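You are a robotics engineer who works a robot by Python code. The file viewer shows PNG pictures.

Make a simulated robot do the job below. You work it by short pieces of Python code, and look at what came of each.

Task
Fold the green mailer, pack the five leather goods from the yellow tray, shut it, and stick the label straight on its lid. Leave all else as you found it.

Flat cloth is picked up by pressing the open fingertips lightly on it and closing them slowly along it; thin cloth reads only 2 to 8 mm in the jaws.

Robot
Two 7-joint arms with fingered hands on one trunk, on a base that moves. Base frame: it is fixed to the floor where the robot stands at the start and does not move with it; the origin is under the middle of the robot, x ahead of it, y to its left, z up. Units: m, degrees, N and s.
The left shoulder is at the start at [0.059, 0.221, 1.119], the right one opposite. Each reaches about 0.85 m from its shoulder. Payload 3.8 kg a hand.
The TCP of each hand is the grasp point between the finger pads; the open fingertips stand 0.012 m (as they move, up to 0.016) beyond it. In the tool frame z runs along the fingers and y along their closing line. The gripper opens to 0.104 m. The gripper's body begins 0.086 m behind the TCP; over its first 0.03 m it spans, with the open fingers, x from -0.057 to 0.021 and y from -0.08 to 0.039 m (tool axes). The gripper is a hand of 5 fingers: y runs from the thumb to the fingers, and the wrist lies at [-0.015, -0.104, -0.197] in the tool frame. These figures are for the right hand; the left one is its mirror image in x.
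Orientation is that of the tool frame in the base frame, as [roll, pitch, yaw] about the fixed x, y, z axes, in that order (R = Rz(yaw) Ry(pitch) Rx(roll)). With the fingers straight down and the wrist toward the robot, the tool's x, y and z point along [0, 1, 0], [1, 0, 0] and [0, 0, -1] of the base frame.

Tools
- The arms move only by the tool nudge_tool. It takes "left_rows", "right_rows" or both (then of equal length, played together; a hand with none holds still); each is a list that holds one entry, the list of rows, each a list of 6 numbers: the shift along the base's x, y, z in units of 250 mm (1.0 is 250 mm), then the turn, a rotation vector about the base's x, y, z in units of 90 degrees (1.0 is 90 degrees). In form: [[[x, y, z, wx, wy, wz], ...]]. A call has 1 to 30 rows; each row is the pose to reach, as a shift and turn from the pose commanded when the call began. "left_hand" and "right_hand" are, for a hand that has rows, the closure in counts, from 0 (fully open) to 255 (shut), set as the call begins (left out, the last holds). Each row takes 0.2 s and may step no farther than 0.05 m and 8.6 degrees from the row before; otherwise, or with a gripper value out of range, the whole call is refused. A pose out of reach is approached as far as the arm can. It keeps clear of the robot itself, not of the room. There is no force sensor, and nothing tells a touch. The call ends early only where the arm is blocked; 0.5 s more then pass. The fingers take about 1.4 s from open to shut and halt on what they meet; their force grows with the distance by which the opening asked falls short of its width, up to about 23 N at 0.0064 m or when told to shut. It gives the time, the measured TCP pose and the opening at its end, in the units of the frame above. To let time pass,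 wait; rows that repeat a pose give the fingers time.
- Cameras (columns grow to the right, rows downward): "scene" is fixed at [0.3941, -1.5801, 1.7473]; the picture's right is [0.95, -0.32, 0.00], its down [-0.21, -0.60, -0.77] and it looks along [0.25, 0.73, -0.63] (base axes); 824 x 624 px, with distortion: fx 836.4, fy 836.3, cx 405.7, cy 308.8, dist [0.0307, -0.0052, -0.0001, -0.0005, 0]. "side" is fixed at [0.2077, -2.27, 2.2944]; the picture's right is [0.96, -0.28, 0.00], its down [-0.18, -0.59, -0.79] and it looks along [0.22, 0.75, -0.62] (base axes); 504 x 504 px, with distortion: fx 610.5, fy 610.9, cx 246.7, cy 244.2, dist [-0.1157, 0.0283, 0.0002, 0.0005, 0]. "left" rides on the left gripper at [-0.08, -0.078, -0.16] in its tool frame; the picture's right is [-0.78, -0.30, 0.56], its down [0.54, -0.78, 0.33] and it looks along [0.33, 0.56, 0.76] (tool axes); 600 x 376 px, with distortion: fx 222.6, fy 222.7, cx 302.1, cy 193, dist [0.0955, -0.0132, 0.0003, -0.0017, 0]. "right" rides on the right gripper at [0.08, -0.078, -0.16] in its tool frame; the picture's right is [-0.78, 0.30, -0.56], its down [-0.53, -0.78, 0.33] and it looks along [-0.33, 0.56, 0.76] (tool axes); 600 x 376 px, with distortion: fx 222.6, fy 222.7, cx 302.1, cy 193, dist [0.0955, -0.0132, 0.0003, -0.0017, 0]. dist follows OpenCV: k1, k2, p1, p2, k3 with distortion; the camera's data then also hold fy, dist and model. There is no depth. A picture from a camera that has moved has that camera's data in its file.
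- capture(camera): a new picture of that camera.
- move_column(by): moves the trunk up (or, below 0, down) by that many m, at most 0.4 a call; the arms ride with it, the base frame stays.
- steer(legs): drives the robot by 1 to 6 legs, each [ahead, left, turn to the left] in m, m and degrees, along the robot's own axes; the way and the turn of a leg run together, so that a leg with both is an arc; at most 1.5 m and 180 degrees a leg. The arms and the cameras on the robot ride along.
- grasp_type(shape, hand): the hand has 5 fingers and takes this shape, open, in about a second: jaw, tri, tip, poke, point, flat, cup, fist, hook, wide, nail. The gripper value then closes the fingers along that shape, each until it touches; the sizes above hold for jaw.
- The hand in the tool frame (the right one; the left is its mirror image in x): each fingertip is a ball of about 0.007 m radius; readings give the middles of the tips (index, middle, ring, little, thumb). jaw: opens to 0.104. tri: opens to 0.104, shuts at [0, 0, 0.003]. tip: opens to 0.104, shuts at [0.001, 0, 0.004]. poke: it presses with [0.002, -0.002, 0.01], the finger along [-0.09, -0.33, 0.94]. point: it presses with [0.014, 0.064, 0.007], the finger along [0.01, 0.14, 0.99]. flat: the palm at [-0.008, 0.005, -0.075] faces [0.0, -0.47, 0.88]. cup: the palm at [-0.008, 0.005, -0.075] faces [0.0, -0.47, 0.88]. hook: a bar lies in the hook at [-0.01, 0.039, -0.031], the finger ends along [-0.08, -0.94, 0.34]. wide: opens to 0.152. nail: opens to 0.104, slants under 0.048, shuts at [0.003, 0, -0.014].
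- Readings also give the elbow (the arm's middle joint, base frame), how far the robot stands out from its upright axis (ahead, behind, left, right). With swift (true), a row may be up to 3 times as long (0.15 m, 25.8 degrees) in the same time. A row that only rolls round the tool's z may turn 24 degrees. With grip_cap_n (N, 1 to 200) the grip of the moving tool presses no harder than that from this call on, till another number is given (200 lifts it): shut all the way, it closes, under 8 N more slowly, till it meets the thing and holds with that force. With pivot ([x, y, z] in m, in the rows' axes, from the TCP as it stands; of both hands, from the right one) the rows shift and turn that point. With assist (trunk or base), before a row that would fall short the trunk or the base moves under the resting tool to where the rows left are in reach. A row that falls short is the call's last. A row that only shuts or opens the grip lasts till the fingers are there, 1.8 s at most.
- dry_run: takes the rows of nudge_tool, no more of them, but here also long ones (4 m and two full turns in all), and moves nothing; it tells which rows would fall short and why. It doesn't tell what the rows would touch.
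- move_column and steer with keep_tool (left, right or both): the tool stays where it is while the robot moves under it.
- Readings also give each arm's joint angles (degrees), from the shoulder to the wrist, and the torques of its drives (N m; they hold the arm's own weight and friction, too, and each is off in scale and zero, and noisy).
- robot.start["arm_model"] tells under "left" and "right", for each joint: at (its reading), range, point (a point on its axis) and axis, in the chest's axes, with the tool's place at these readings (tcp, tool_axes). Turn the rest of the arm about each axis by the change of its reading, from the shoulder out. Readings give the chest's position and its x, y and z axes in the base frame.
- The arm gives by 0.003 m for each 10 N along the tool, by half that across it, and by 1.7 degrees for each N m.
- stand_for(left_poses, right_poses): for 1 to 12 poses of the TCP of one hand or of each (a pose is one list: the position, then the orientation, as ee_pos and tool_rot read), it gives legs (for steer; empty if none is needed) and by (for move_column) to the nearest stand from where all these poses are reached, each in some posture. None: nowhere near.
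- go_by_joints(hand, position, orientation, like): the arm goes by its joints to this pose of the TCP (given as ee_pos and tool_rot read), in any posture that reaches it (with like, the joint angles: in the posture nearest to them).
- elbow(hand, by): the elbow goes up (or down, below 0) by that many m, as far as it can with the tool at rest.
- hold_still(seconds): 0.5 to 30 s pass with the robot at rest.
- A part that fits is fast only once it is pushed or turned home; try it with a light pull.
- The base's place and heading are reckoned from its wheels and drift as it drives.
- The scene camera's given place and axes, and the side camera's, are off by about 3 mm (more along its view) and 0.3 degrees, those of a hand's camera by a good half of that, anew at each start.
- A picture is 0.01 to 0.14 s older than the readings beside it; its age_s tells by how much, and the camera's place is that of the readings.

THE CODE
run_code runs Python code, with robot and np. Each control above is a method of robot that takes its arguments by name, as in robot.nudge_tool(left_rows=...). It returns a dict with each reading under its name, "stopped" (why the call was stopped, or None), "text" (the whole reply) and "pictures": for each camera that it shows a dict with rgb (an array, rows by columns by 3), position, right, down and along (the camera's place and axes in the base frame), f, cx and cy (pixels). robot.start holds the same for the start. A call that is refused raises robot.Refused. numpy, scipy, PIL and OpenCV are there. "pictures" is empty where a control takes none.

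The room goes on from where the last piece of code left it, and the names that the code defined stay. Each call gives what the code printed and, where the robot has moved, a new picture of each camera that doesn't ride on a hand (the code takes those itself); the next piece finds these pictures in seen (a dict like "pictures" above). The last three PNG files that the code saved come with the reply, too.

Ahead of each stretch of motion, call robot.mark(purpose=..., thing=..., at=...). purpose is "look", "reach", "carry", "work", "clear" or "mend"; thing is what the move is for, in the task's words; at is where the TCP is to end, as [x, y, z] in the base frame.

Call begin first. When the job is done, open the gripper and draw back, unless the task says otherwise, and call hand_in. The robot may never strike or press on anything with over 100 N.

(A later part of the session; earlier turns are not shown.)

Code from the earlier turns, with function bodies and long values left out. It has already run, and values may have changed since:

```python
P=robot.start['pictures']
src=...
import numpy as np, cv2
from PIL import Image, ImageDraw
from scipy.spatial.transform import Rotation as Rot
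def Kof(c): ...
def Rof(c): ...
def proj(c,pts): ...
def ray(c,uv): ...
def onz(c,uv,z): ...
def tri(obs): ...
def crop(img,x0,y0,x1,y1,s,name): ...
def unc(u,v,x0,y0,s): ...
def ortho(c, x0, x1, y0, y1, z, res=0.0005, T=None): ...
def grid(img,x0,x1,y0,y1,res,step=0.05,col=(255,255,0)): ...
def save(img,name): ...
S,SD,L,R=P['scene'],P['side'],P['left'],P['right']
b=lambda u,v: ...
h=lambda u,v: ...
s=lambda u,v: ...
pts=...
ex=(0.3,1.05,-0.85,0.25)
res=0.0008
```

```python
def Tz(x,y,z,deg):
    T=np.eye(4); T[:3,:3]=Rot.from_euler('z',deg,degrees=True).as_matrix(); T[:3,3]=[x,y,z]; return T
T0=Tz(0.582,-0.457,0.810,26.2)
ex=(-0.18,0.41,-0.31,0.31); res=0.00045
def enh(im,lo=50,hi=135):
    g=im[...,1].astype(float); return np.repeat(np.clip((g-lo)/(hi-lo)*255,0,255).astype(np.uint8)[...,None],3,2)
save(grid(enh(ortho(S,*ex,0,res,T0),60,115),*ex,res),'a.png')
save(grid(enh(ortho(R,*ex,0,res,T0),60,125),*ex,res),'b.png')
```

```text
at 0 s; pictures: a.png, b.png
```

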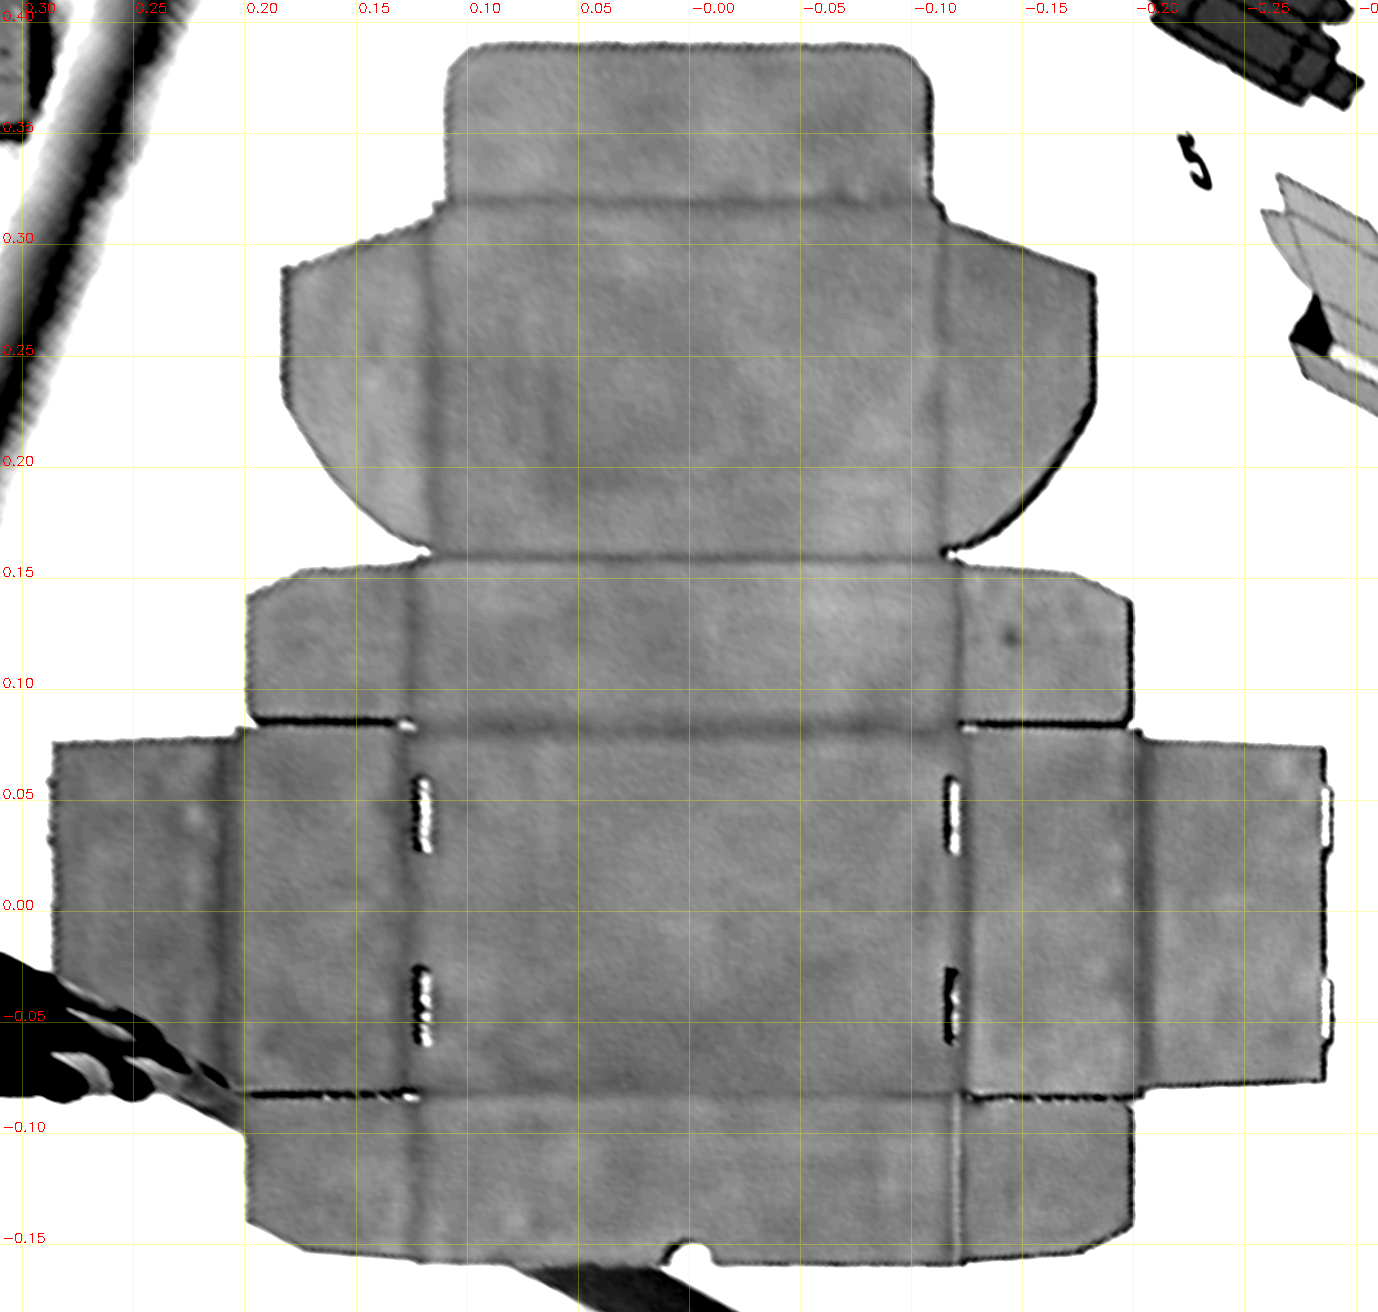

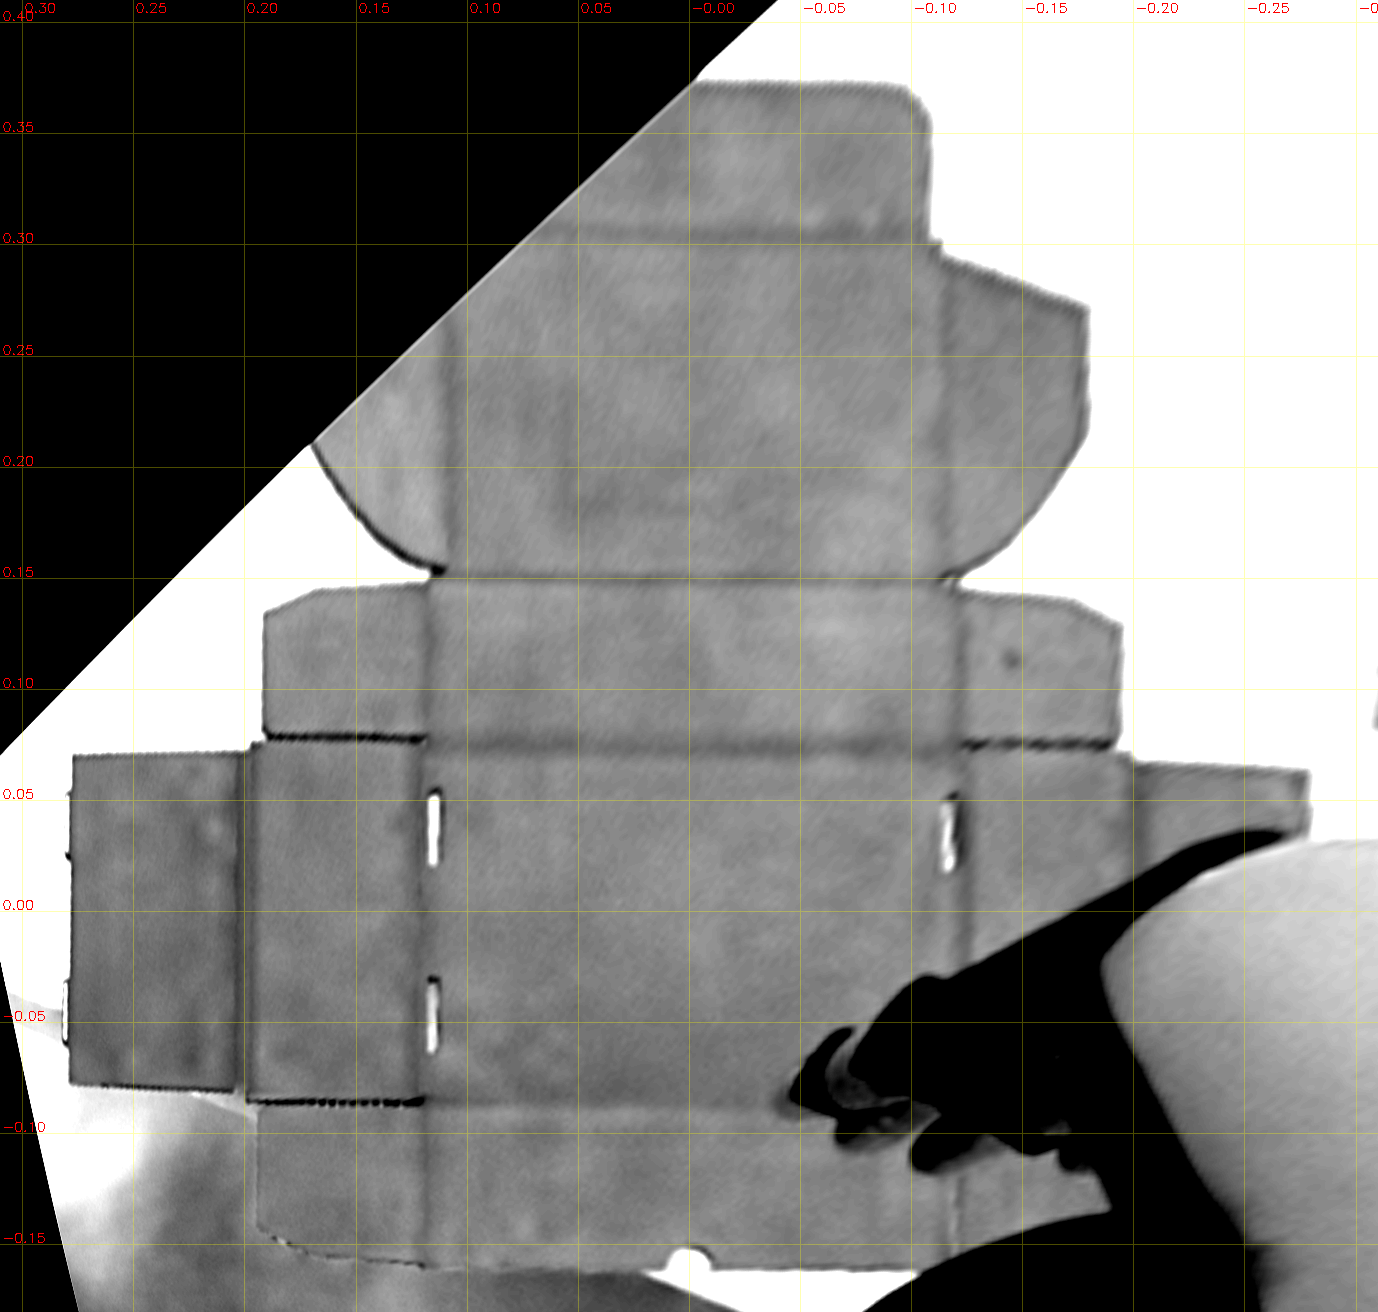

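```python
from scipy.optimize import least_squares
def green(im):
    f=im.astype(np.float32); return f[...,1]
kp=[(-0.150,0.0),(-0.140,0.199),(-0.14,-0.199),(0.075,0.286),(-0.076,0.286),(0.075,-0.286),(-0.076,-0.286),(0.14,0.199),(0.14,-0.199),(0.16,0.118),(0.16,-0.118),
    (0.043,0.119),(-0.043,0.119),(0.043,-0.119),(-0.043,-0.119),(0.084,0.2),(0.084,-0.2),(0.383,0.102),(0.383,-0.102),(0.316,0.112),(0.316,-0.112),(-0.084,-0.2)]
def patch(c,u,v,hw,res=0.0005,z=0):
    im=ortho(c,u-hw,u+hw,v-hw,v+hw,z,res,T0); return im
def norm(im):
    g=im[...,1].astype(np.float32); return cv2.GaussianBlur(g,(0,0),2)
obs={}
for i,(u,v) in enumerate(kp):
    t=patch(S,u,v,0.021)
    if (t.max(2)<25).mean()>0.03: continue
    o={'S':proj(S,T0[:3,:3]@[u,v,0]+T0[:3,3])[0]}
    for n,c in (('R',R),('L',L),('SD',SD)):
        im=patch(c,u,v,0.043)
        m=cv2.matchTemplate(norm(im),norm(t),cv2.TM_CCOEFF_NORMED); _,mx,_,loc=cv2.minMaxLoc(m)
        if mx<0.8 : continue
        x,y=loc
        if not(0<x<m.shape[1]-1 and 0<y<m.shape[0]-1): continue
        sub=im[y:y+t.shape[0],x:x+t.shape[1]]
        if (sub.max(2)<12).mean()>0.01: continue
        du=0.022-y*0.0005; dv=0.022-x*0.0005
        o[n]=proj(c,T0[:3,:3]@[u+du,v+dv,0]+T0[:3,3])[0]
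        print(i,n,round(mx,2),round(du*1e3,1),round(dv*1e3,1),end=' | ')
    print(); obs[i]=o
crop(S['rgb'],80,200,220,310,8,'a.png'); crop(S['rgb'],130,40,270,140,8,'b.png')
```

```text
0 R 0.94 -2.5 2.5 | 

2 SD 0.99 -8.5 -15.5 | 
3 R 0.95 -7.5 -11.0 | 3 L 0.99 0.5 -7.0 | 
5 R 0.99 -9.5 8.5 | 5 SD 0.98 -9.5 -16.0 | 
6 SD 0.99 -8.0 -15.0 | 
7 R 1.0 -8.5 -8.0 | 7 L 1.0 -2.0 -5.5 | 
8 R 0.98 -9.0 5.5 | 8 SD 0.99 -9.5 -17.0 | 
9 R 0.92 -10.0 -1.5 | 9 L 0.99 -2.5 -3.0 | 
10 R 0.93 -10.5 0.5 | 10 SD 0.93 -10.5 -18.0 | 
11 R 0.86 -6.0 -3.5 | 11 L 0.85 3.5 -1.5 | 



15 R 0.99 -7.0 -7.0 | 15 L 0.98 0.5 -4.0 | 
16 R 0.98 -9.5 6.5 | 16 SD 0.98 -10.0 -17.0 | 
17 L 0.99 -9.0 -6.0 | 
18 R 0.98 -15.5 0.0 | 18 SD 0.98 -12.0 -20.5 | 
19 L 0.99 -7.0 -5.0 | 
20 R 0.98 -15.0 1.5 | 20 SD 0.98 -12.0 -20.0 | 
21 SD 0.98 -8.0 -15.0 |
at 0 s; pictures: a.png, b.png
```

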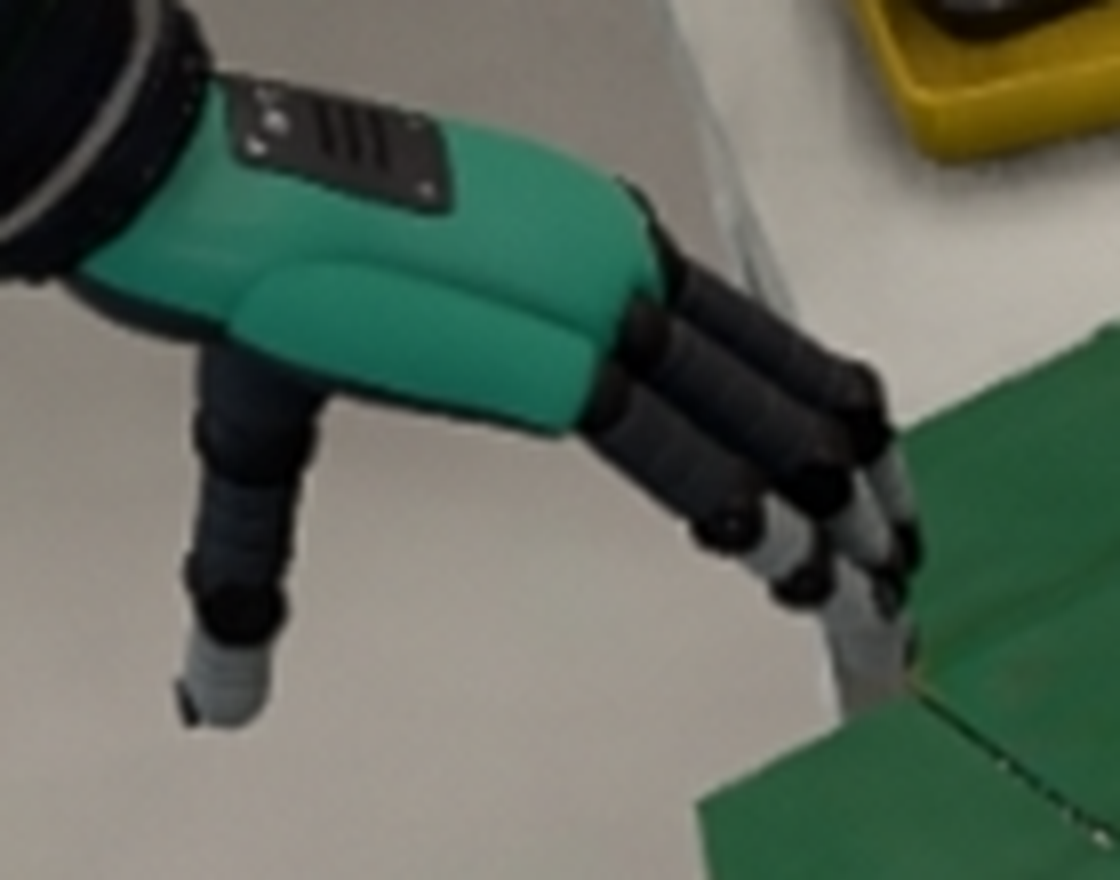

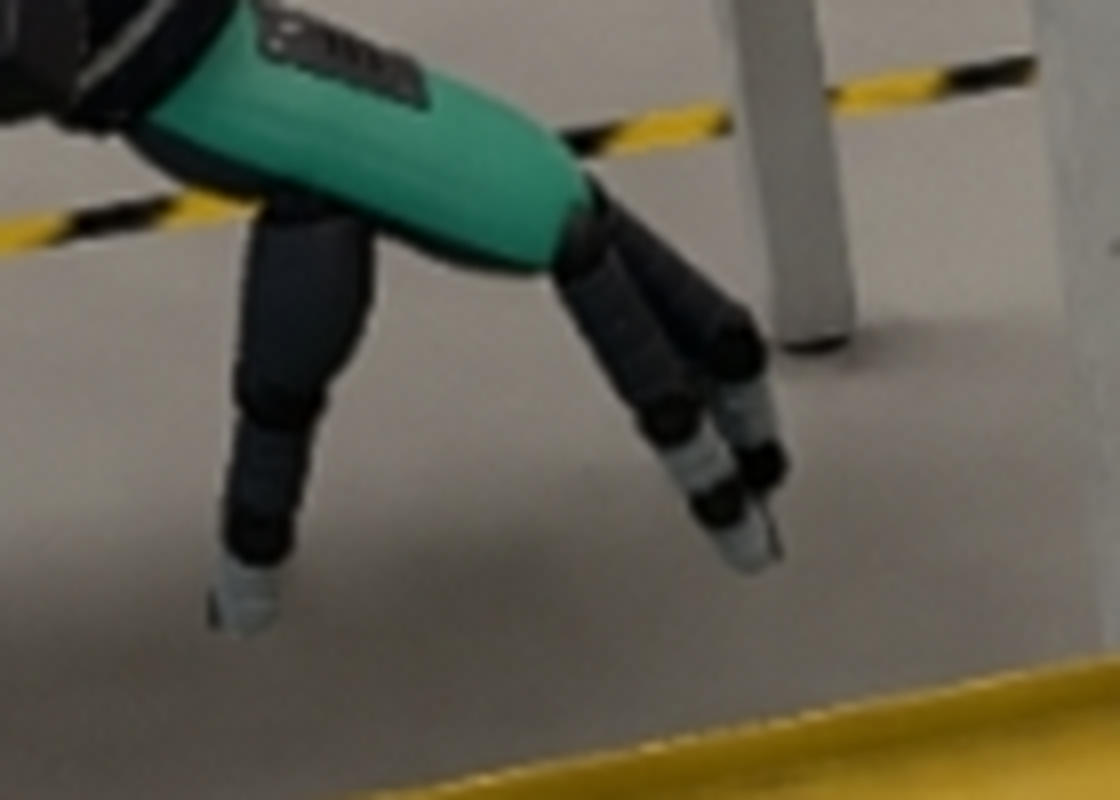

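```python
st=robot.start
def Rtool(rpy): return Rot.from_euler('xyz',rpy,degrees=True).as_matrix()
def tipsw(r,hand): return np.array(r[hand+'_fingertips'])@Rtool(r[hand+'_tool_rot']).T+np.array(r[hand+'_ee_pos'])
def corr(c,d):
    # d: shift (3) and turn (3) in the camera's own axes
    Rc=Rof(c); Rn=Rot.from_rotvec(d[3:6]).as_matrix().T@Rc
    o=dict(c); o['position']=np.array(c['position'])+Rc.T@d[:3]; o['right'],o['down'],o['along']=Rn; return o
cams={'S':S,'SD':SD,'R':R,'L':L}; names=list(cams)
tR,tL=tipsw(st,'right'),tipsw(st,'left')
known=[('S',tR[4],unc(230,690,80,200,8),0.7),('S',tL[4],unc(247,604,130,40,8),0.7),('S',tL[0],unc(745,545,130,40,8),0.7),
       ('SD',tR[4],s(132,586),0.8),('SD',tL[4],s(210,234),0.8)]
ids=[i for i in obs if len(obs[i])>1]
def unpack(x):
    D={n:x[6*j:6*j+6] for j,n in enumerate(names)}; z=x[24]; pts=x[25:].reshape(-1,3); return D,z,pts
def f(x):
    D,z,pts=unpack(x); C={n:corr(cams[n],D[n]) for n in names}; r=[]
    for n in names:
        k=1 if n in('S','SD') else 0.6
        r+=list(D[n][:3]/(np.array([.003,.003,.006])*k)); r+=list(D[n][3:]/np.radians(0.3*k))
    for p,i in zip(pts,ids):
        r.append(p[2]/0.001)
        for n,uv in obs[i].items(): r+=list((proj(C[n],[p[0],p[1],z+p[2]])[0]-uv)/0.45)
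    for n,p,uv,sg in known: r+=list((proj(C[n],p)[0]-uv)/sg)
    return np.array(r)
x0=np.r_[np.zeros(24),0.80,np.array([[*onz(S,obs[i]['S'],0.81)[0][:2],0] for i in ids]).ravel()]
sol=least_squares(f,x0,loss='soft_l1',x_scale=0.001); D,z,pts=unpack(sol.x)
print('z',z,'sd',np.sqrt(np.linalg.inv(sol.jac.T@sol.jac)[24,24]),'cost',sol.cost,len(sol.fun))
for n in names: print(n,D[n][:3]*1e3,np.degrees(D[n][3:]))
print(np.round(pts[:,2]*1e3,1)); print(f(sol.x)[-10:])
```

```text
z 0.8019861874734988 sd 0.001642604150418905 cost 14.52934377228372 141
S [-0.05    0.8443 -2.8872] [-0.3042  0.2382  0.2111]
SD [-0.2355 -0.1959  0.2674] [0.0827 0.0234 0.0066]
R [ 0.9364 -1.0507 -1.3988] [-0.0951  0.0442 -0.0422]
L [-0.608   0.6011 -1.3427] [-0.078  -0.1177 -0.0351]
[-0.3 -0.  -0.2  0.   0.   0.5 -0.2  0.4  0.5 -0.7 -0.  -0.2  0.3 -0.1  0.2 -0.3  0. ]
[-0.2501  0.2148 -0.3119 -0.5595  0.6259 -0.4497  0.0332 -0.1828  0.1777  0.5861]
at 0 s; pictures: none, as the robot has not moved
```

```python
DD={'scene':D['S'].copy(),'side':D['SD'].copy(),'right':D['R'].copy(),'left':D['L'].copy()}
def cam(name,p): return corr(p,DD[name])
S1,SD1,R1,L1=cam('scene',S),cam('side',SD),cam('right',R),cam('left',L)
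pw={i:p for i,p in zip(ids,pts)}
a=np.array([kp[i] for i in ids]); bb=pts[:,:2]
M,_=cv2.estimateAffinePartial2D(a.astype(np.float32),bb.astype(np.float32),method=cv2.LMEDS); print(M,np.hypot(M[0,0],M[1,0]),np.degrees(np.arctan2(M[1,0],M[0,0])))
T0=Tz(M[0,2],M[1,2],0.802,np.degrees(np.arctan2(M[1,0],M[0,0])))
ex=(-0.18,0.41,-0.31,0.31); res=0.00045
im=(0.5*enh(ortho(S1,*ex,0,res,T0),55,125)+0.5*enh(ortho(R1,*ex,0,res,T0),55,135)).astype(np.uint8)
save(grid(im,*ex,res),'a.png')
for n,c,zz in (('S',S1,0),('R',R1,0)):
    im=ortho(c,-0.18,0.41,-0.31,0.31,0,0.0005,T0)[...,1].astype(float)
    from scipy.signal import find_peaks
    pr=im[:,520:720].mean(1); pk,_=find_peaks(-pr,prominence=2); print(n,'u creases',np.round(0.41-pk*0.0005,4)); 
    g=np.gradient(pr); print(' edges',0.41-np.argmin(g[:200])*0.0005, 0.41-(1000+np.argmax(abs(g[1000:])))*0.0005)
    for u0,u1 in ((-0.02,0.02),(0.1,0.135),(0.24,0.28),(-0.135,-0.1),(0.335,0.36)):
        pr=im[int((0.41-u1)/0.0005):int((0.41-u0)/0.0005)].mean(0); pk,_=find_peaks(-pr,prominence=2.5); g=np.gradient(pr); pe,_=find_peaks(abs(g),height=5)
        print(' u',u0,'v creases',np.round(0.31-pk*0.0005,4),'edges',np.round(0.31-pe*0.0005,4))
```

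```text
[[ 0.8979 -0.4356  0.5866]
 [ 0.4356  0.8979 -0.462 ]] 0.99795112357736 25.878669405738815
S u creases [ 0.388   0.3185  0.193   0.159   0.0815 -0.081  -0.115  -0.1585]
 edges 0.39199999999999996 -0.16050000000000003
 u -0.02 v creases [ 0.2965  0.284   0.2315  0.211   0.1275  0.071  -0.1045 -0.124  -0.2035 -0.231  -0.285 ] edges [ 0.2885 -0.2835 -0.2865]
 u 0.1 v creases [ 0.197   0.125   0.0175 -0.121  -0.1445 -0.1985] edges [ 0.2015 -0.197  -0.2   ]
 u 0.24 v creases [ 0.2975  0.181   0.115  -0.001  -0.114  -0.182  -0.2565 -0.282 ] edges [ 0.1845 -0.1805 -0.184  -0.272  -0.273 ]
 u -0.135 v creases [ 0.22    0.198   0.1235  0.0255 -0.0805 -0.1155 -0.1225 -0.198 ] edges [ 0.202  -0.1965 -0.1995]
 u 0.335 v creases [ 0.301   0.259   0.1185  0.107   0.0165 -0.076  -0.1085 -0.225  -0.2375 -0.2955] edges [ 0.111  -0.111  -0.222  -0.2275]
R u creases [ 0.3865  0.319   0.193   0.1595  0.081  -0.079  -0.0965 -0.159 ]
 edges 0.39199999999999996 -0.16150000000000003
 u -0.02 v creases [ 0.287   0.231   0.2105  0.1255  0.053  -0.1085 -0.1285 -0.1875] edges [0.288]
 u 0.1 v creases [ 0.198   0.1225  0.076   0.006  -0.1245 -0.1495 -0.1955] edges [ 0.2   -0.202]
 u 0.24 v creases [ 0.113   0.0035 -0.0035 -0.118  -0.1785] edges [-0.1855]
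 u -0.135 v creases [ 0.221   0.2     0.122   0.0215 -0.073  -0.108  -0.1595 -0.177  -0.215 ] edges [0.302 0.298 0.296]
 u 0.335 v creases [ 0.018 -0.067 -0.106 -0.24 ] edges [-0.112]
at 0 s; pictures: a.png
```

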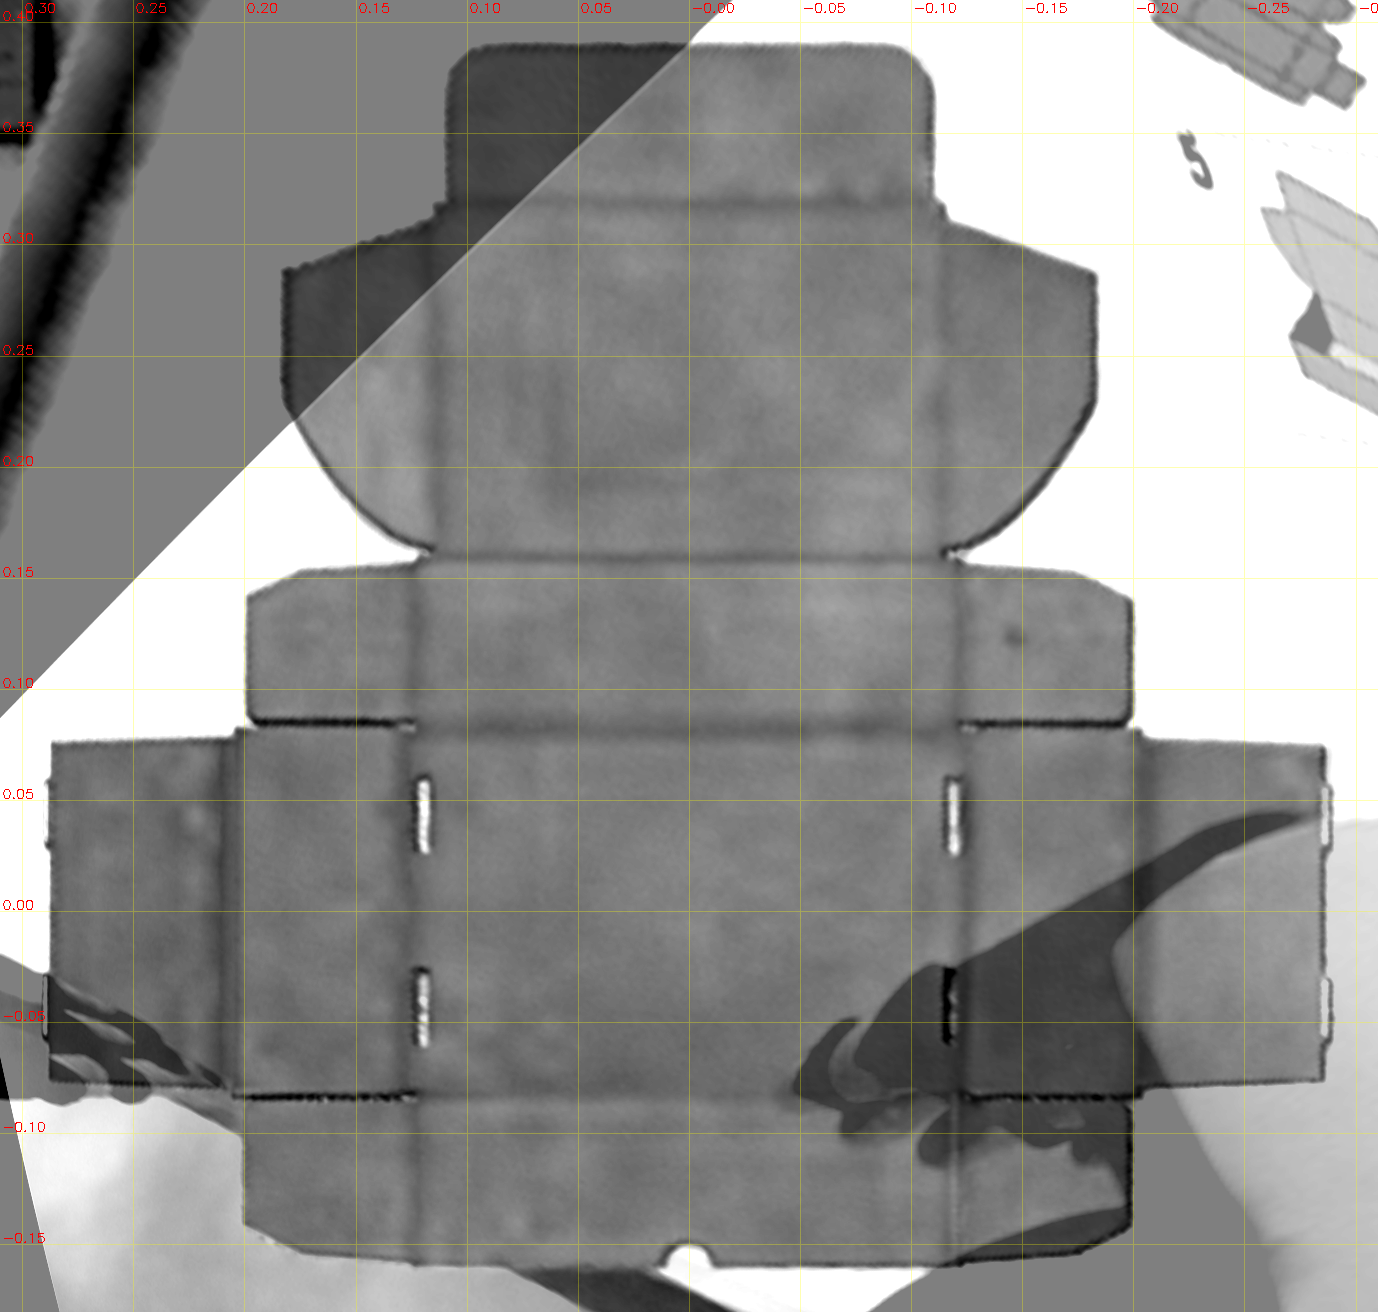

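```python
def totool(r,hand,p): return (np.atleast_2d(p)-np.array(r[hand+'_ee_pos']))@Rtool(r[hand+'_tool_rot'])
def onplane(c,uv,p0,n):
    d=ray(c,uv); t=((np.array(p0)-c['position'])@n)/(d@n); return c['position']+d*t[:,None]
def ontoolx(c,uv,r,hand,x):
    Rt=Rtool(r[hand+'_tool_rot']); return totool(r,hand,onplane(c,uv,np.array(r[hand+'_ee_pos'])+Rt[:,0]*x,Rt[:,0]))[0]
cl=lambda u,v:unc(u,v,130,40,8); cr=lambda u,v:unc(u,v,80,200,8)
for nm,a_,b_ in (('idx MCP',cl(585,240),h(590,400)),('idx PIP',cl(670,418),h(672,420)),('idx DIP',cl(718,508),h(702,428)),('th MCP',cl(283,395),h(690,678)),('th IP',cl(258,535),h(775,722)),('th tip',cl(247,604),h(808,750)),('th nail end',cl(213,630),h(818,780))):
    p,e=tri([(S1,a_),(L1,b_)]); print(nm,totool(st,'left',p)[0],e)
for nm,uv in (('tip',cr(230,690)),('IP',cr(240,610)),('MCP',cr(255,440)),('base',cr(265,360)),('nail top',cr(180,683)),('nail end',cr(192,724))): print('R thumb',nm,ontoolx(S1,uv,st,'right',0.0))
# side-on rectified views of both hands
def toolview(c,r,hand,x,res=0.0002,y0=-0.1,y1=0.1,z0=-0.13,z1=0.03):
    Rt=Rtool(r[hand+'_tool_rot']); ys=np.arange(y0,y1,res); zs=np.arange(z0,z1,res); Z,Y=np.meshgrid(zs,ys,indexing='ij')
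    p=np.stack([np.full(Y.size,x),Y.ravel(),Z.ravel()],1)@Rt.T+np.array(r[hand+'_ee_pos'])
    uv=np.nan_to_num(proj(c,p),nan=-10).astype(np.float32).reshape(Y.shape+(2,)); return cv2.remap(c['rgb'],uv[...,0],uv[...,1],cv2.INTER_CUBIC)
g=lambda im:(255*(im/255.)**0.6).astype(np.uint8)
A=np.array(Image.fromarray(g(R['rgb'][270:340,240:310])).resize((700,700),Image.LANCZOS)); B=np.array(Image.fromarray(g(R['rgb'][150:220,290:360])).resize((700,700),Image.LANCZOS))
save(np.hstack([A,B]),'a.png')
# table edge, card
print('edge',onz(S1,[(144,152),(240,395),(330,620)],0.80)); print('far edge',onz(S1,[(428,108),(550,220),(820,508)],0.80))
print('card foot',onz(S1,[(471,379),(668,548),(757,481)],0.80))
q=np.float32([unc(u,v,460,200,4) for u,v in ((380,38),(1337,622),(836,1394),(44,712))])
Hc=cv2.getPerspectiveTransform(q,np.float32([[0,0],[1200,0],[1200,850],[0,850]])); save(cv2.warpPerspective(S['rgb'],Hc,(1200,850),flags=cv2.INTER_CUBIC),'b.png')
for a_,b_ in (((380,38),(985,462)),((1337,622),(1357,738))): print('card top',tri([(S1,unc(*a_,460,200,4)),(R1,h(*{380:(1154,42),1337:(1312,250)}[a_[0]]))]))
```

```text
idx MCP [-0.0097  0.0303 -0.0769] [array([-0.3,  1.1]), array([-2.9, -1.6])]
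idx PIP [-0.0101  0.0441 -0.0336] [array([ 0.1, -0.2]), array([0.5, 0.3])]
idx DIP [-0.0093  0.0526 -0.0098] [array([ 0.4, -0.6]), array([1.1, 0.9])]
th MCP [-0.0003 -0.0417 -0.0477] [array([ 0.1, -0.1]), array([0.3, 0.5])]
th IP [-0.0012 -0.0533 -0.0149] [array([ 0.4, -0.1]), array([0.5, 1.1])]
th tip [ 0.001  -0.0597  0.0031] [array([-0.1,  0. ]), array([-0.1, -0.2])]
th nail end [ 0.0044 -0.0676  0.01  ] [array([ 0.4, -0.1]), array([0.4, 1.1])]
R thumb tip [ 0.     -0.0591  0.001 ]
R thumb IP [-0.     -0.0534 -0.0168]
R thumb MCP [ 0.     -0.0425 -0.0538]
R thumb base [-0.     -0.037  -0.0707]
R thumb nail top [ 0.     -0.0674 -0.0029]
R thumb nail end [ 0.     -0.0674  0.007 ]
edge [[ 0.39    0.2201  0.8   ]
 [ 0.4523 -0.6194  0.8   ]
 [ 0.4857 -1.0361  0.8   ]]
far edge [[ 1.079   0.2159  0.8   ]
 [ 1.1388 -0.3345  0.8   ]
 [ 1.1644 -1.0951  0.8   ]]
card foot [[ 0.81   -0.7064  0.8   ]
 [ 0.9326 -1.0832  0.8   ]
 [ 1.1128 -1.0286  0.8   ]]
card top (array([ 0.9481, -0.6628,  1.0671]), [array([-0. ,  0.3]), array([ 0.2, -0.3])])
card top (array([ 1.0698, -1.0421,  1.0672]), [array([-0.1,  0.3]), array([ 0.1, -0.1])])
at 0 s; pictures: a.png, b.png
```

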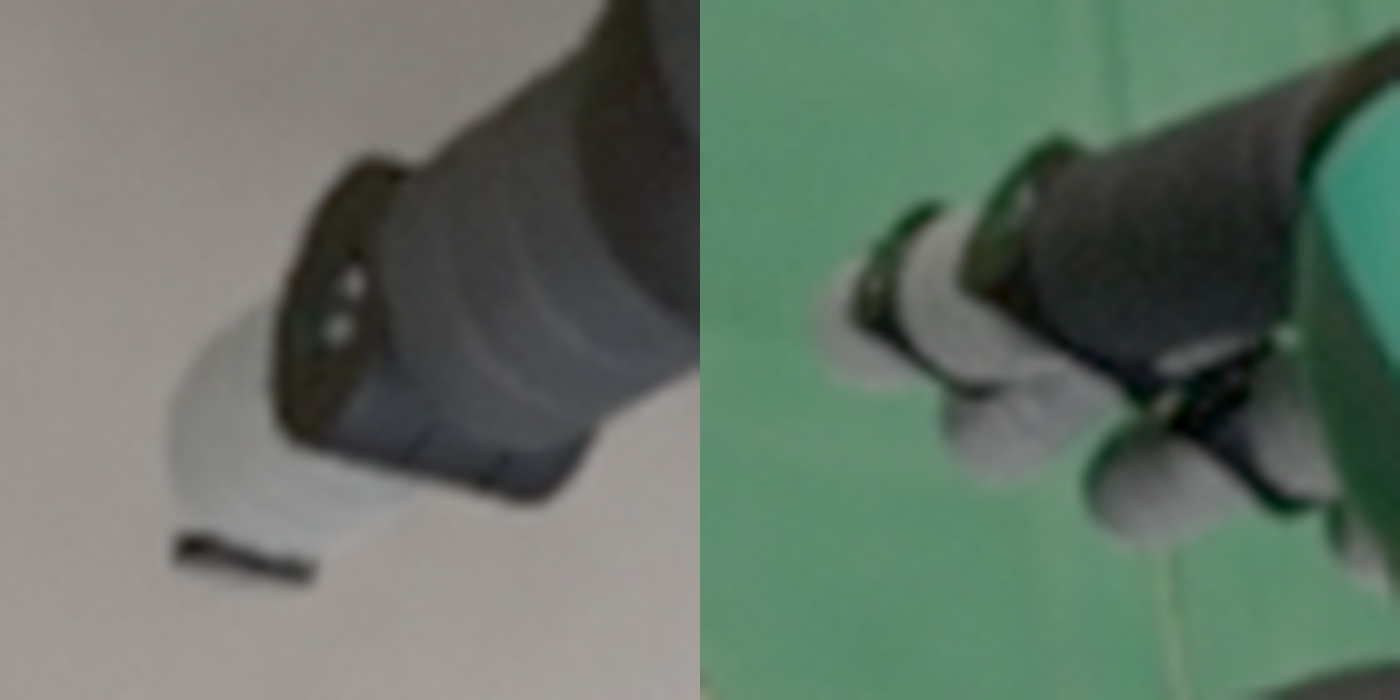

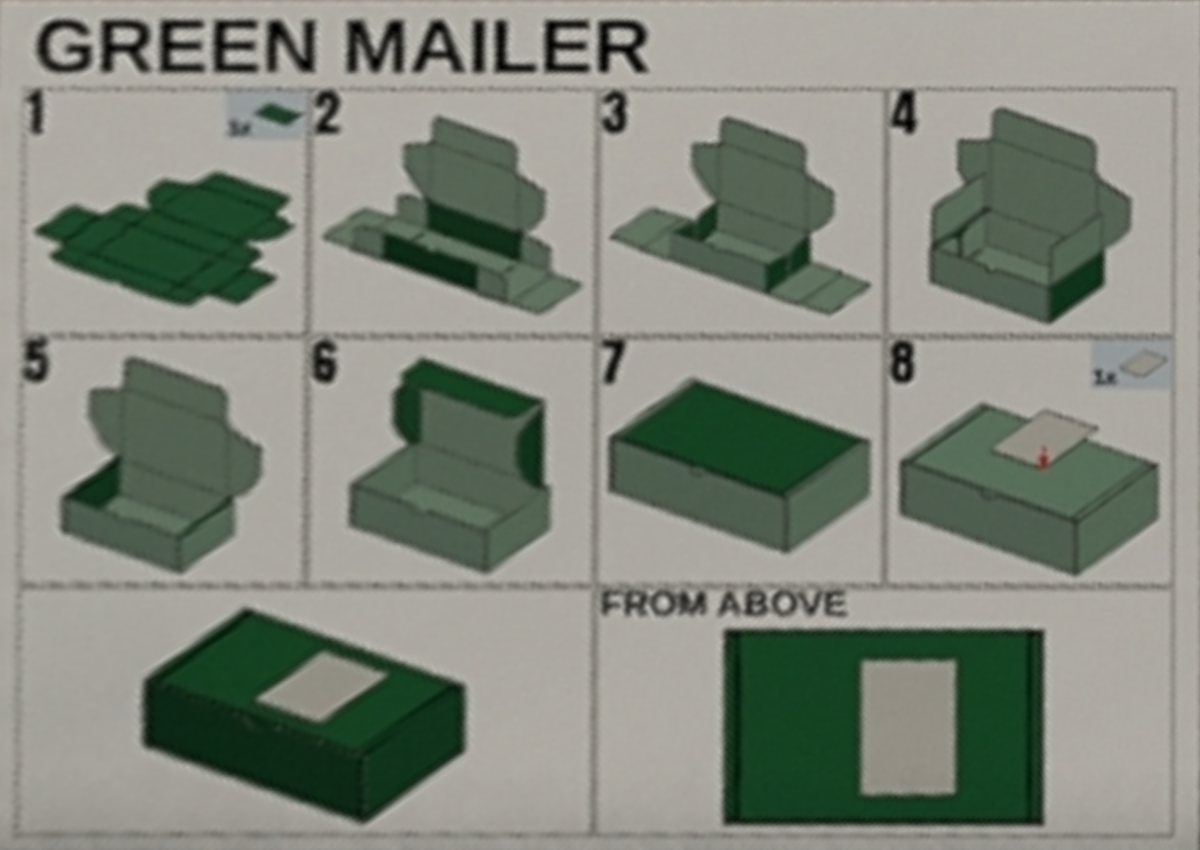

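```python
src2='''
from scipy.optimize import least_squares
from scipy.spatial.transform import Slerp
AM=robot.start['arm_model']
def Rtool(rpy): return Rot.from_euler('xyz',rpy,degrees=True).as_matrix()
def Rx(d): return Rot.from_euler('x',d,degrees=True).as_matrix()
def Ry(d): return Rot.from_euler('y',d,degrees=True).as_matrix()
def Rz(d): return Rot.from_euler('z',d,degrees=True).as_matrix()
RD=np.array([[0,1,0],[1,0,0],[0,0,-1.]])
def ori(yaw=0,tilt=0,roll=0):
    # yaw: where the fingers' side (tool y) points; tilt>0: tips swing forward, wrist sinks; roll>0: tips swing to the left
    return Rz(yaw)@Rx(roll)@Ry(-tilt)@RD
def rpy(Rm): return list(Rot.from_matrix(Rm).as_euler('xyz',degrees=True))
def rodr(a,t):
    K=np.array([[0,-a[2],a[1]],[a[2],0,-a[0]],[-a[1],a[0],0]]); return np.eye(3)+np.sin(t)*K+(1-np.cos(t))*K@K
_AM={h:dict(at=np.array(m['at']),P=np.array(m['point']),A=np.array(m['axis'])/np.linalg.norm(m['axis'],axis=1)[:,None],tcp=np.array(m['tcp']),Rt=np.array(m['tool_axes']).T,rng=np.array(m['range'])) for h,m in AM.items()}
def fk(hand,q,ch):
    m=_AM[hand]; Rm=np.eye(3); t=np.zeros(3); J=[]; AX=[]
    for i in range(7):
        J.append(Rm@m['P'][i]+t); AX.append(Rm@m['A'][i]); r=rodr(m['A'][i],np.radians(q[i]-m['at'][i])); t=t+Rm@(m['P'][i]-r@m['P'][i]); Rm=Rm@r
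    cp,cR=ch
    return cR@(Rm@m['tcp']+t)+cp, cR@Rm@m['Rt'], np.array(J)@cR.T+cp, np.array(AX)@cR.T
def chest(r): return np.array(r['chest position']),np.array(r['chest axes']).T
def chest_at(x,y,hd,dz=0):
    cp,cR=chest(robot.start); return Rz(hd)@np.array([0.021,0,cp[2]+dz])+[x,y,0],Rz(hd)@cR
def ik(hand,p,Rm,q0,ch,it=60,mid=0.0):
    m=_AM[hand]; q=np.array(q0,float); lo,hi=m['rng'][:,0]+1,m['rng'][:,1]-1
    for k in range(it):
        pp,RR,J,AX=fk(hand,q,ch); e=np.r_[p-pp,0.25*Rot.from_matrix(Rm@RR.T).as_rotvec()]
        if np.linalg.norm(e)<2e-4 and (mid==0 or k>12): break
        Jm=np.vstack([np.cross(AX,pp-J).T,0.25*AX.T]); W=np.ones(7)
        for _ in range(3):
            Jw=Jm*W; Ji=Jw.T@np.linalg.inv(Jw@Jw.T+1e-4*np.eye(6)); dq=W*(Ji@e)
            if mid: 
                g=-((q-(lo+hi)/2)/((hi-lo)/2))**5*mid; dq=dq+W*((np.eye(7)-Ji@Jw)@g)
            bad=((q>=hi)&(dq>0))|((q<=lo)&(dq<0))
            if not bad.any(): break
            W[bad]=0
        dq=np.degrees(dq); dq*=min(1,12/max(abs(dq).max(),1e-9)); q=np.clip(q+dq,lo,hi)
    pp,RR,J,AX=fk(hand,q,ch)
    return q,np.linalg.norm(p-pp),np.degrees(Rot.from_matrix(Rm@RR.T).magnitude()),J
def tipsw(r,hand): return np.array(r[hand+'_fingertips'])@Rtool(r[hand+'_tool_rot']).T+np.array(r[hand+'_ee_pos'])
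# ---- the blank: panels in flat (u,v); parent; hinge point; hinge axis (positive = folds up and in)
def _m(poly): return [(u,-v) for u,v in poly][::-1]
PAN={}
PAN['base']=([(-.082,-.126),(.082,-.126),(.082,.126),(-.082,.126)],None,None,None)
PAN['front']=([(-.082,-.1225),(-.082,.1225),(-.159,.1225),(-.159,.012),(-.150,.006),(-.150,-.006),(-.159,-.012),(-.159,-.1225)],'base',(-.082,0),(0,1))
PAN['back']=([(.082,-.1225),(.159,-.1225),(.159,.1225),(.082,.1225)],'base',(.082,0),(0,-1))
PAN['lid']=([(.159,-.114),(.319,-.114),(.319,.114),(.159,.114)],'back',(.159,0),(0,-1))
PAN['tuck']=([(.319,-.110),(.372,-.110),(.385,-.104),(.390,-.091),(.390,.091),(.385,.104),(.372,.110),(.319,.110)],'lid',(.319,0),(0,-1))
for sd,sg in (('L',1),('R',-1)):
    f_=(lambda p:p) if sg>0 else _m
    PAN['ef'+sd]=(f_([(-.085,.1225),(-.085,.199),(-.141,.199),(-.153,.175),(-.157,.1225)]),'front',(0,sg*.1225),(sg,0))
    PAN['eb'+sd]=(f_([(.085,.1225),(.157,.1225),(.153,.175),(.141,.199),(.085,.199)]),'back',(0,sg*.1225),(sg,0))
    PAN['out'+sd]=(f_([(-.082,.126),(.082,.126),(.082,.203),(-.082,.203)]),'base',(0,sg*.126),(sg,0))
    PAN['top'+sd]=(f_([(-.079,.203),(.079,.203),(.079,.2105),(-.079,.2105)]),'out'+sd,(0,sg*.203),(sg,0))
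    PAN['in'+sd]=(f_([(-.078,.2105),(.078,.2105),(.075,.286),(-.075,.286)]),'top'+sd,(0,sg*.2105),(sg,0))
    PAN['wing'+sd]=(f_([(.163,.114),(.311,.114),(.288,.183),(.229,.183),(.200,.164),(.178,.143)]),'lid',(0,sg*.114),(sg,0))
def panelT(ang,T):
    out={}
    for n,(poly,par,hp,ax) in PAN.items():
        if par is None: out[n]=T; continue
        M=np.eye(4); r=rodr(np.array([ax[0],ax[1],0.]),np.radians(ang.get(n,0))); p=np.array([hp[0],hp[1],0]); M[:3,:3]=r; M[:3,3]=p-r@p; out[n]=out[par]@M
    return out
def app(T,p): return np.array(p,float)@T[:3,:3].T+T[:3,3]
def polys(ang,T):
    Ts=panelT(ang,T); return {n:app(Ts[n],np.c_[np.array(PAN[n][0]),np.zeros(len(PAN[n][0]))]) for n in PAN}
def Tz(x,y,z,deg):
    T=np.eye(4); T[:3,:3]=Rz(deg); T[:3,3]=[x,y,z]; return T
def view(c,roi,s,lines=(),pts=(),gam=0.8):
    x0,y0,x1,y1=roi; im=np.array(Image.fromarray(c['rgb'][y0:y1,x0:x1]).resize((int((x1-x0)*s),int((y1-y0)*s)),Image.LANCZOS)); im=(255*(im/255.)**gam).astype(np.uint8)
    tr=lambda p:(proj(c,p)-[x0,y0]+.5)*s-.5
    for pl,col in lines:
        pl=np.array(pl); d=np.vstack([np.linspace(a,b,8) for a,b in zip(pl[:-1],pl[1:])]); uv=tr(d)
        for a,b in zip(uv[:-1],uv[1:]):
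            if np.isfinite(a).all() and np.isfinite(b).all() and abs(np.r_[a,b]).max()<1e4: cv2.line(im,tuple(np.int32(a*16)),tuple(np.int32(b*16)),col,1,cv2.LINE_AA,4)
    for p in pts:
        a=tr(p)[0]
        if np.isfinite(a).all(): cv2.circle(im,tuple(np.int32(a)),3,(255,0,0),-1)
    return im
def boxlines(ang,T,only=None,col=(255,255,0)):
    return [(np.vstack([p,p[:1]]),col) for n,p in polys(ang,T).items() if only is None or n in only]
'''
open('u2.py','w').write(src2); exec(src2)
for hd in ('left','right'):
    p,Rm,J,_=fk(hd,st[hd+'_joint angles'],chest(st)); print(p,rpy(Rm),J[3],st[hd+'_elbow'])
save(view(S1,(150,190,500,430),3,boxlines({},T0)),'a.png')
# how comfortable are the first poses from a few stands?
def B(u,v,z,T=None): return app(T0 if T is None else T,[u,v,z])
TA=Tz(0.535,-0.53,0.802,94.5)
tip=np.array([0.01,0.105,-0.02])
def at(p,Rm,loc): return p-Rm@loc,Rm
cases={'L under front':('left',*at(B(-0.15,0.09,-0.02),ori(10,0),tip)),'L over front':('left',*at(B(-0.04,0.07,0.055),ori(15,-10),tip)),
'R hold':('right',B(0.03,-0.06,0.01),ori(70)),'R pinch':('right',B(-0.082,0,0.05),ori(26)),'R pinch end':('right',B(-0.082,0,0.05,TA),ori(94)),
'L under back':('left',*at(B(0.15,0.11,-0.02,TA),ori(-30,0),tip)),'L side':('left',B(0,0.13,0.04,TA),ori(4))}
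for stand in ((-0.05,-0.55,5),(-0.05,-0.6,12),(0.02,-0.55,5),(-0.1,-0.58,5)):
    ch=chest_at(*stand); print(stand)
    for k,(hd,p,Rm) in cases.items():
        q,e,er,J=ik(hd,p,Rm,st[hd+'_joint angles'],ch,150,0.3); print('  ',k,np.round(q),round(e,3),round(er,1),'elbow',np.round(J[3],2))
```

```text
[ 0.4954 -0.053   1.0154] [np.float64(-179.96406331126835), np.float64(-0.005412639254100668), np.float64(90.0811838891896)] [0.3412 0.2347 1.0352] [0.3406, 0.2352, 1.0351]
[ 0.3562 -0.4842  0.9589] [np.float64(179.9414594636428), np.float64(-0.04570007663466783), np.float64(89.97294531354133)] [-0.0031 -0.4032  1.3415] [-0.0064, -0.4012, 1.3418]
(-0.05, -0.55, 5)
   L under front [ 50.  37. -80. 132.   9. -98.  87.] 0.0 0.0 elbow [ 0.14 -0.16  0.93]
   L over front [ 76.  35. -74. 115.  46. -96.  82.] 0.0 0.0 elbow [ 0.21 -0.16  1.02]
   R hold [-65. 146.  53.  85. -49.  21. 140.] 0.1 11.3 elbow [ 0.29 -0.89  1.17]
   R pinch [-55. 146.  40.  97. -41.   8. 171.] 0.056 23.7 elbow [ 0.28 -0.89  1.2 ]
   R pinch end [-65. 146.  53.  75. -30.  51. 103.] 0.008 1.5 elbow [ 0.29 -0.89  1.17]
   L under back [ 36.  76. -57. 135.  40. -45.  32.] 0.0 0.0 elbow [ 0.02 -0.04  1.04]
   L side [ 72.  23. -79. 116.  30. -96.  81.] 0.0 0.0 elbow [ 0.23 -0.21  0.99]
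(-0.05, -0.6, 12)
   L under front [ 50.  41. -78. 132.  11. -91.  79.] 0.0 0.0 elbow [ 0.08 -0.17  0.94]
   L over front [ 75.  33. -72. 111.  46. -93.  73.] 0.0 0.0 elbow [ 0.17 -0.19  1.02]
   R hold [-65. 146.  52.  82. -51.  20. 146.] 0.083 9.4 elbow [ 0.33 -0.89  1.17]
   R pinch [-52. 146.  34. 100. -34.   3. 171.] 0.057 25.2 elbow [ 0.31 -0.9   1.22]
   R pinch end [-60. 146.  45.  78. -22.  46. 103.] 0.0 0.0 elbow [ 0.33 -0.9   1.19]
   L under back [ 39.  72. -56. 128.  53. -44.  15.] 0.0 0.0 elbow [-0.03 -0.09  1.03]
   L side [ 71.  24. -77. 115.  30. -91.  74.] 0.0 0.0 elbow [ 0.18 -0.23  0.99]
(0.02, -0.55, 5)
   L under front [  49.   39.  -89.  141.    2. -105.   94.] 0.0 0.0 elbow [ 0.2  -0.15  0.93]
   L over front [ 80.  41. -81. 129.  48. -98.  93.] 0.0 0.0 elbow [ 0.27 -0.14  1.04]
   R hold [-65. 146.  54.  91. -58.  21. 151.] 0.064 7.3 elbow [ 0.36 -0.89  1.17]
   R pinch [-45. 146.  30. 113. -35.  -2. 171.] 0.058 24.9 elbow [ 0.33 -0.9   1.24]
   R pinch end [-54. 143.  42.  93. -25.  41. 103.] 0.0 0.0 elbow [ 0.34 -0.9   1.21]
   L under back [ 26.  86. -57. 143.  30. -38.  41.] 0.011 1.5 elbow [ 0.06 -0.03  1.08]
   L side [  73.   25.  -85.  128.   29. -103.   91.] 0.0 0.0 elbow [ 0.3  -0.21  1.  ]
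(-0.1, -0.58, 5)
   L under front [ 51.  41. -74. 127.  14. -91.  81.] 0.0 0.0 elbow [ 0.09 -0.17  0.95]
   L over front [ 74.  35. -69. 105.  45. -93.  72.] 0.0 0.0 elbow [ 0.16 -0.19  1.02]
   R hold [-65. 146.  54.  84. -49.  18. 140.] 0.144 15.2 elbow [ 0.24 -0.92  1.17]
   R pinch [-65. 146.  52.  87. -48.  14. 171.] 0.07 25.2 elbow [ 0.24 -0.92  1.17]
   R pinch end [-65. 146.  55.  75. -31.  46. 103.] 0.043 7.4 elbow [ 0.24 -0.92  1.17]
   L under back [ 39.  73. -54. 124.  52. -44.  20.] 0.0 0.0 elbow [-0.02 -0.08  1.03]
   L side [ 71.  26. -74. 109.  30. -90.  73.] 0.0 0.0 elbow [ 0.17 -0.23  0.99]
at 0 s; pictures: a.png
```

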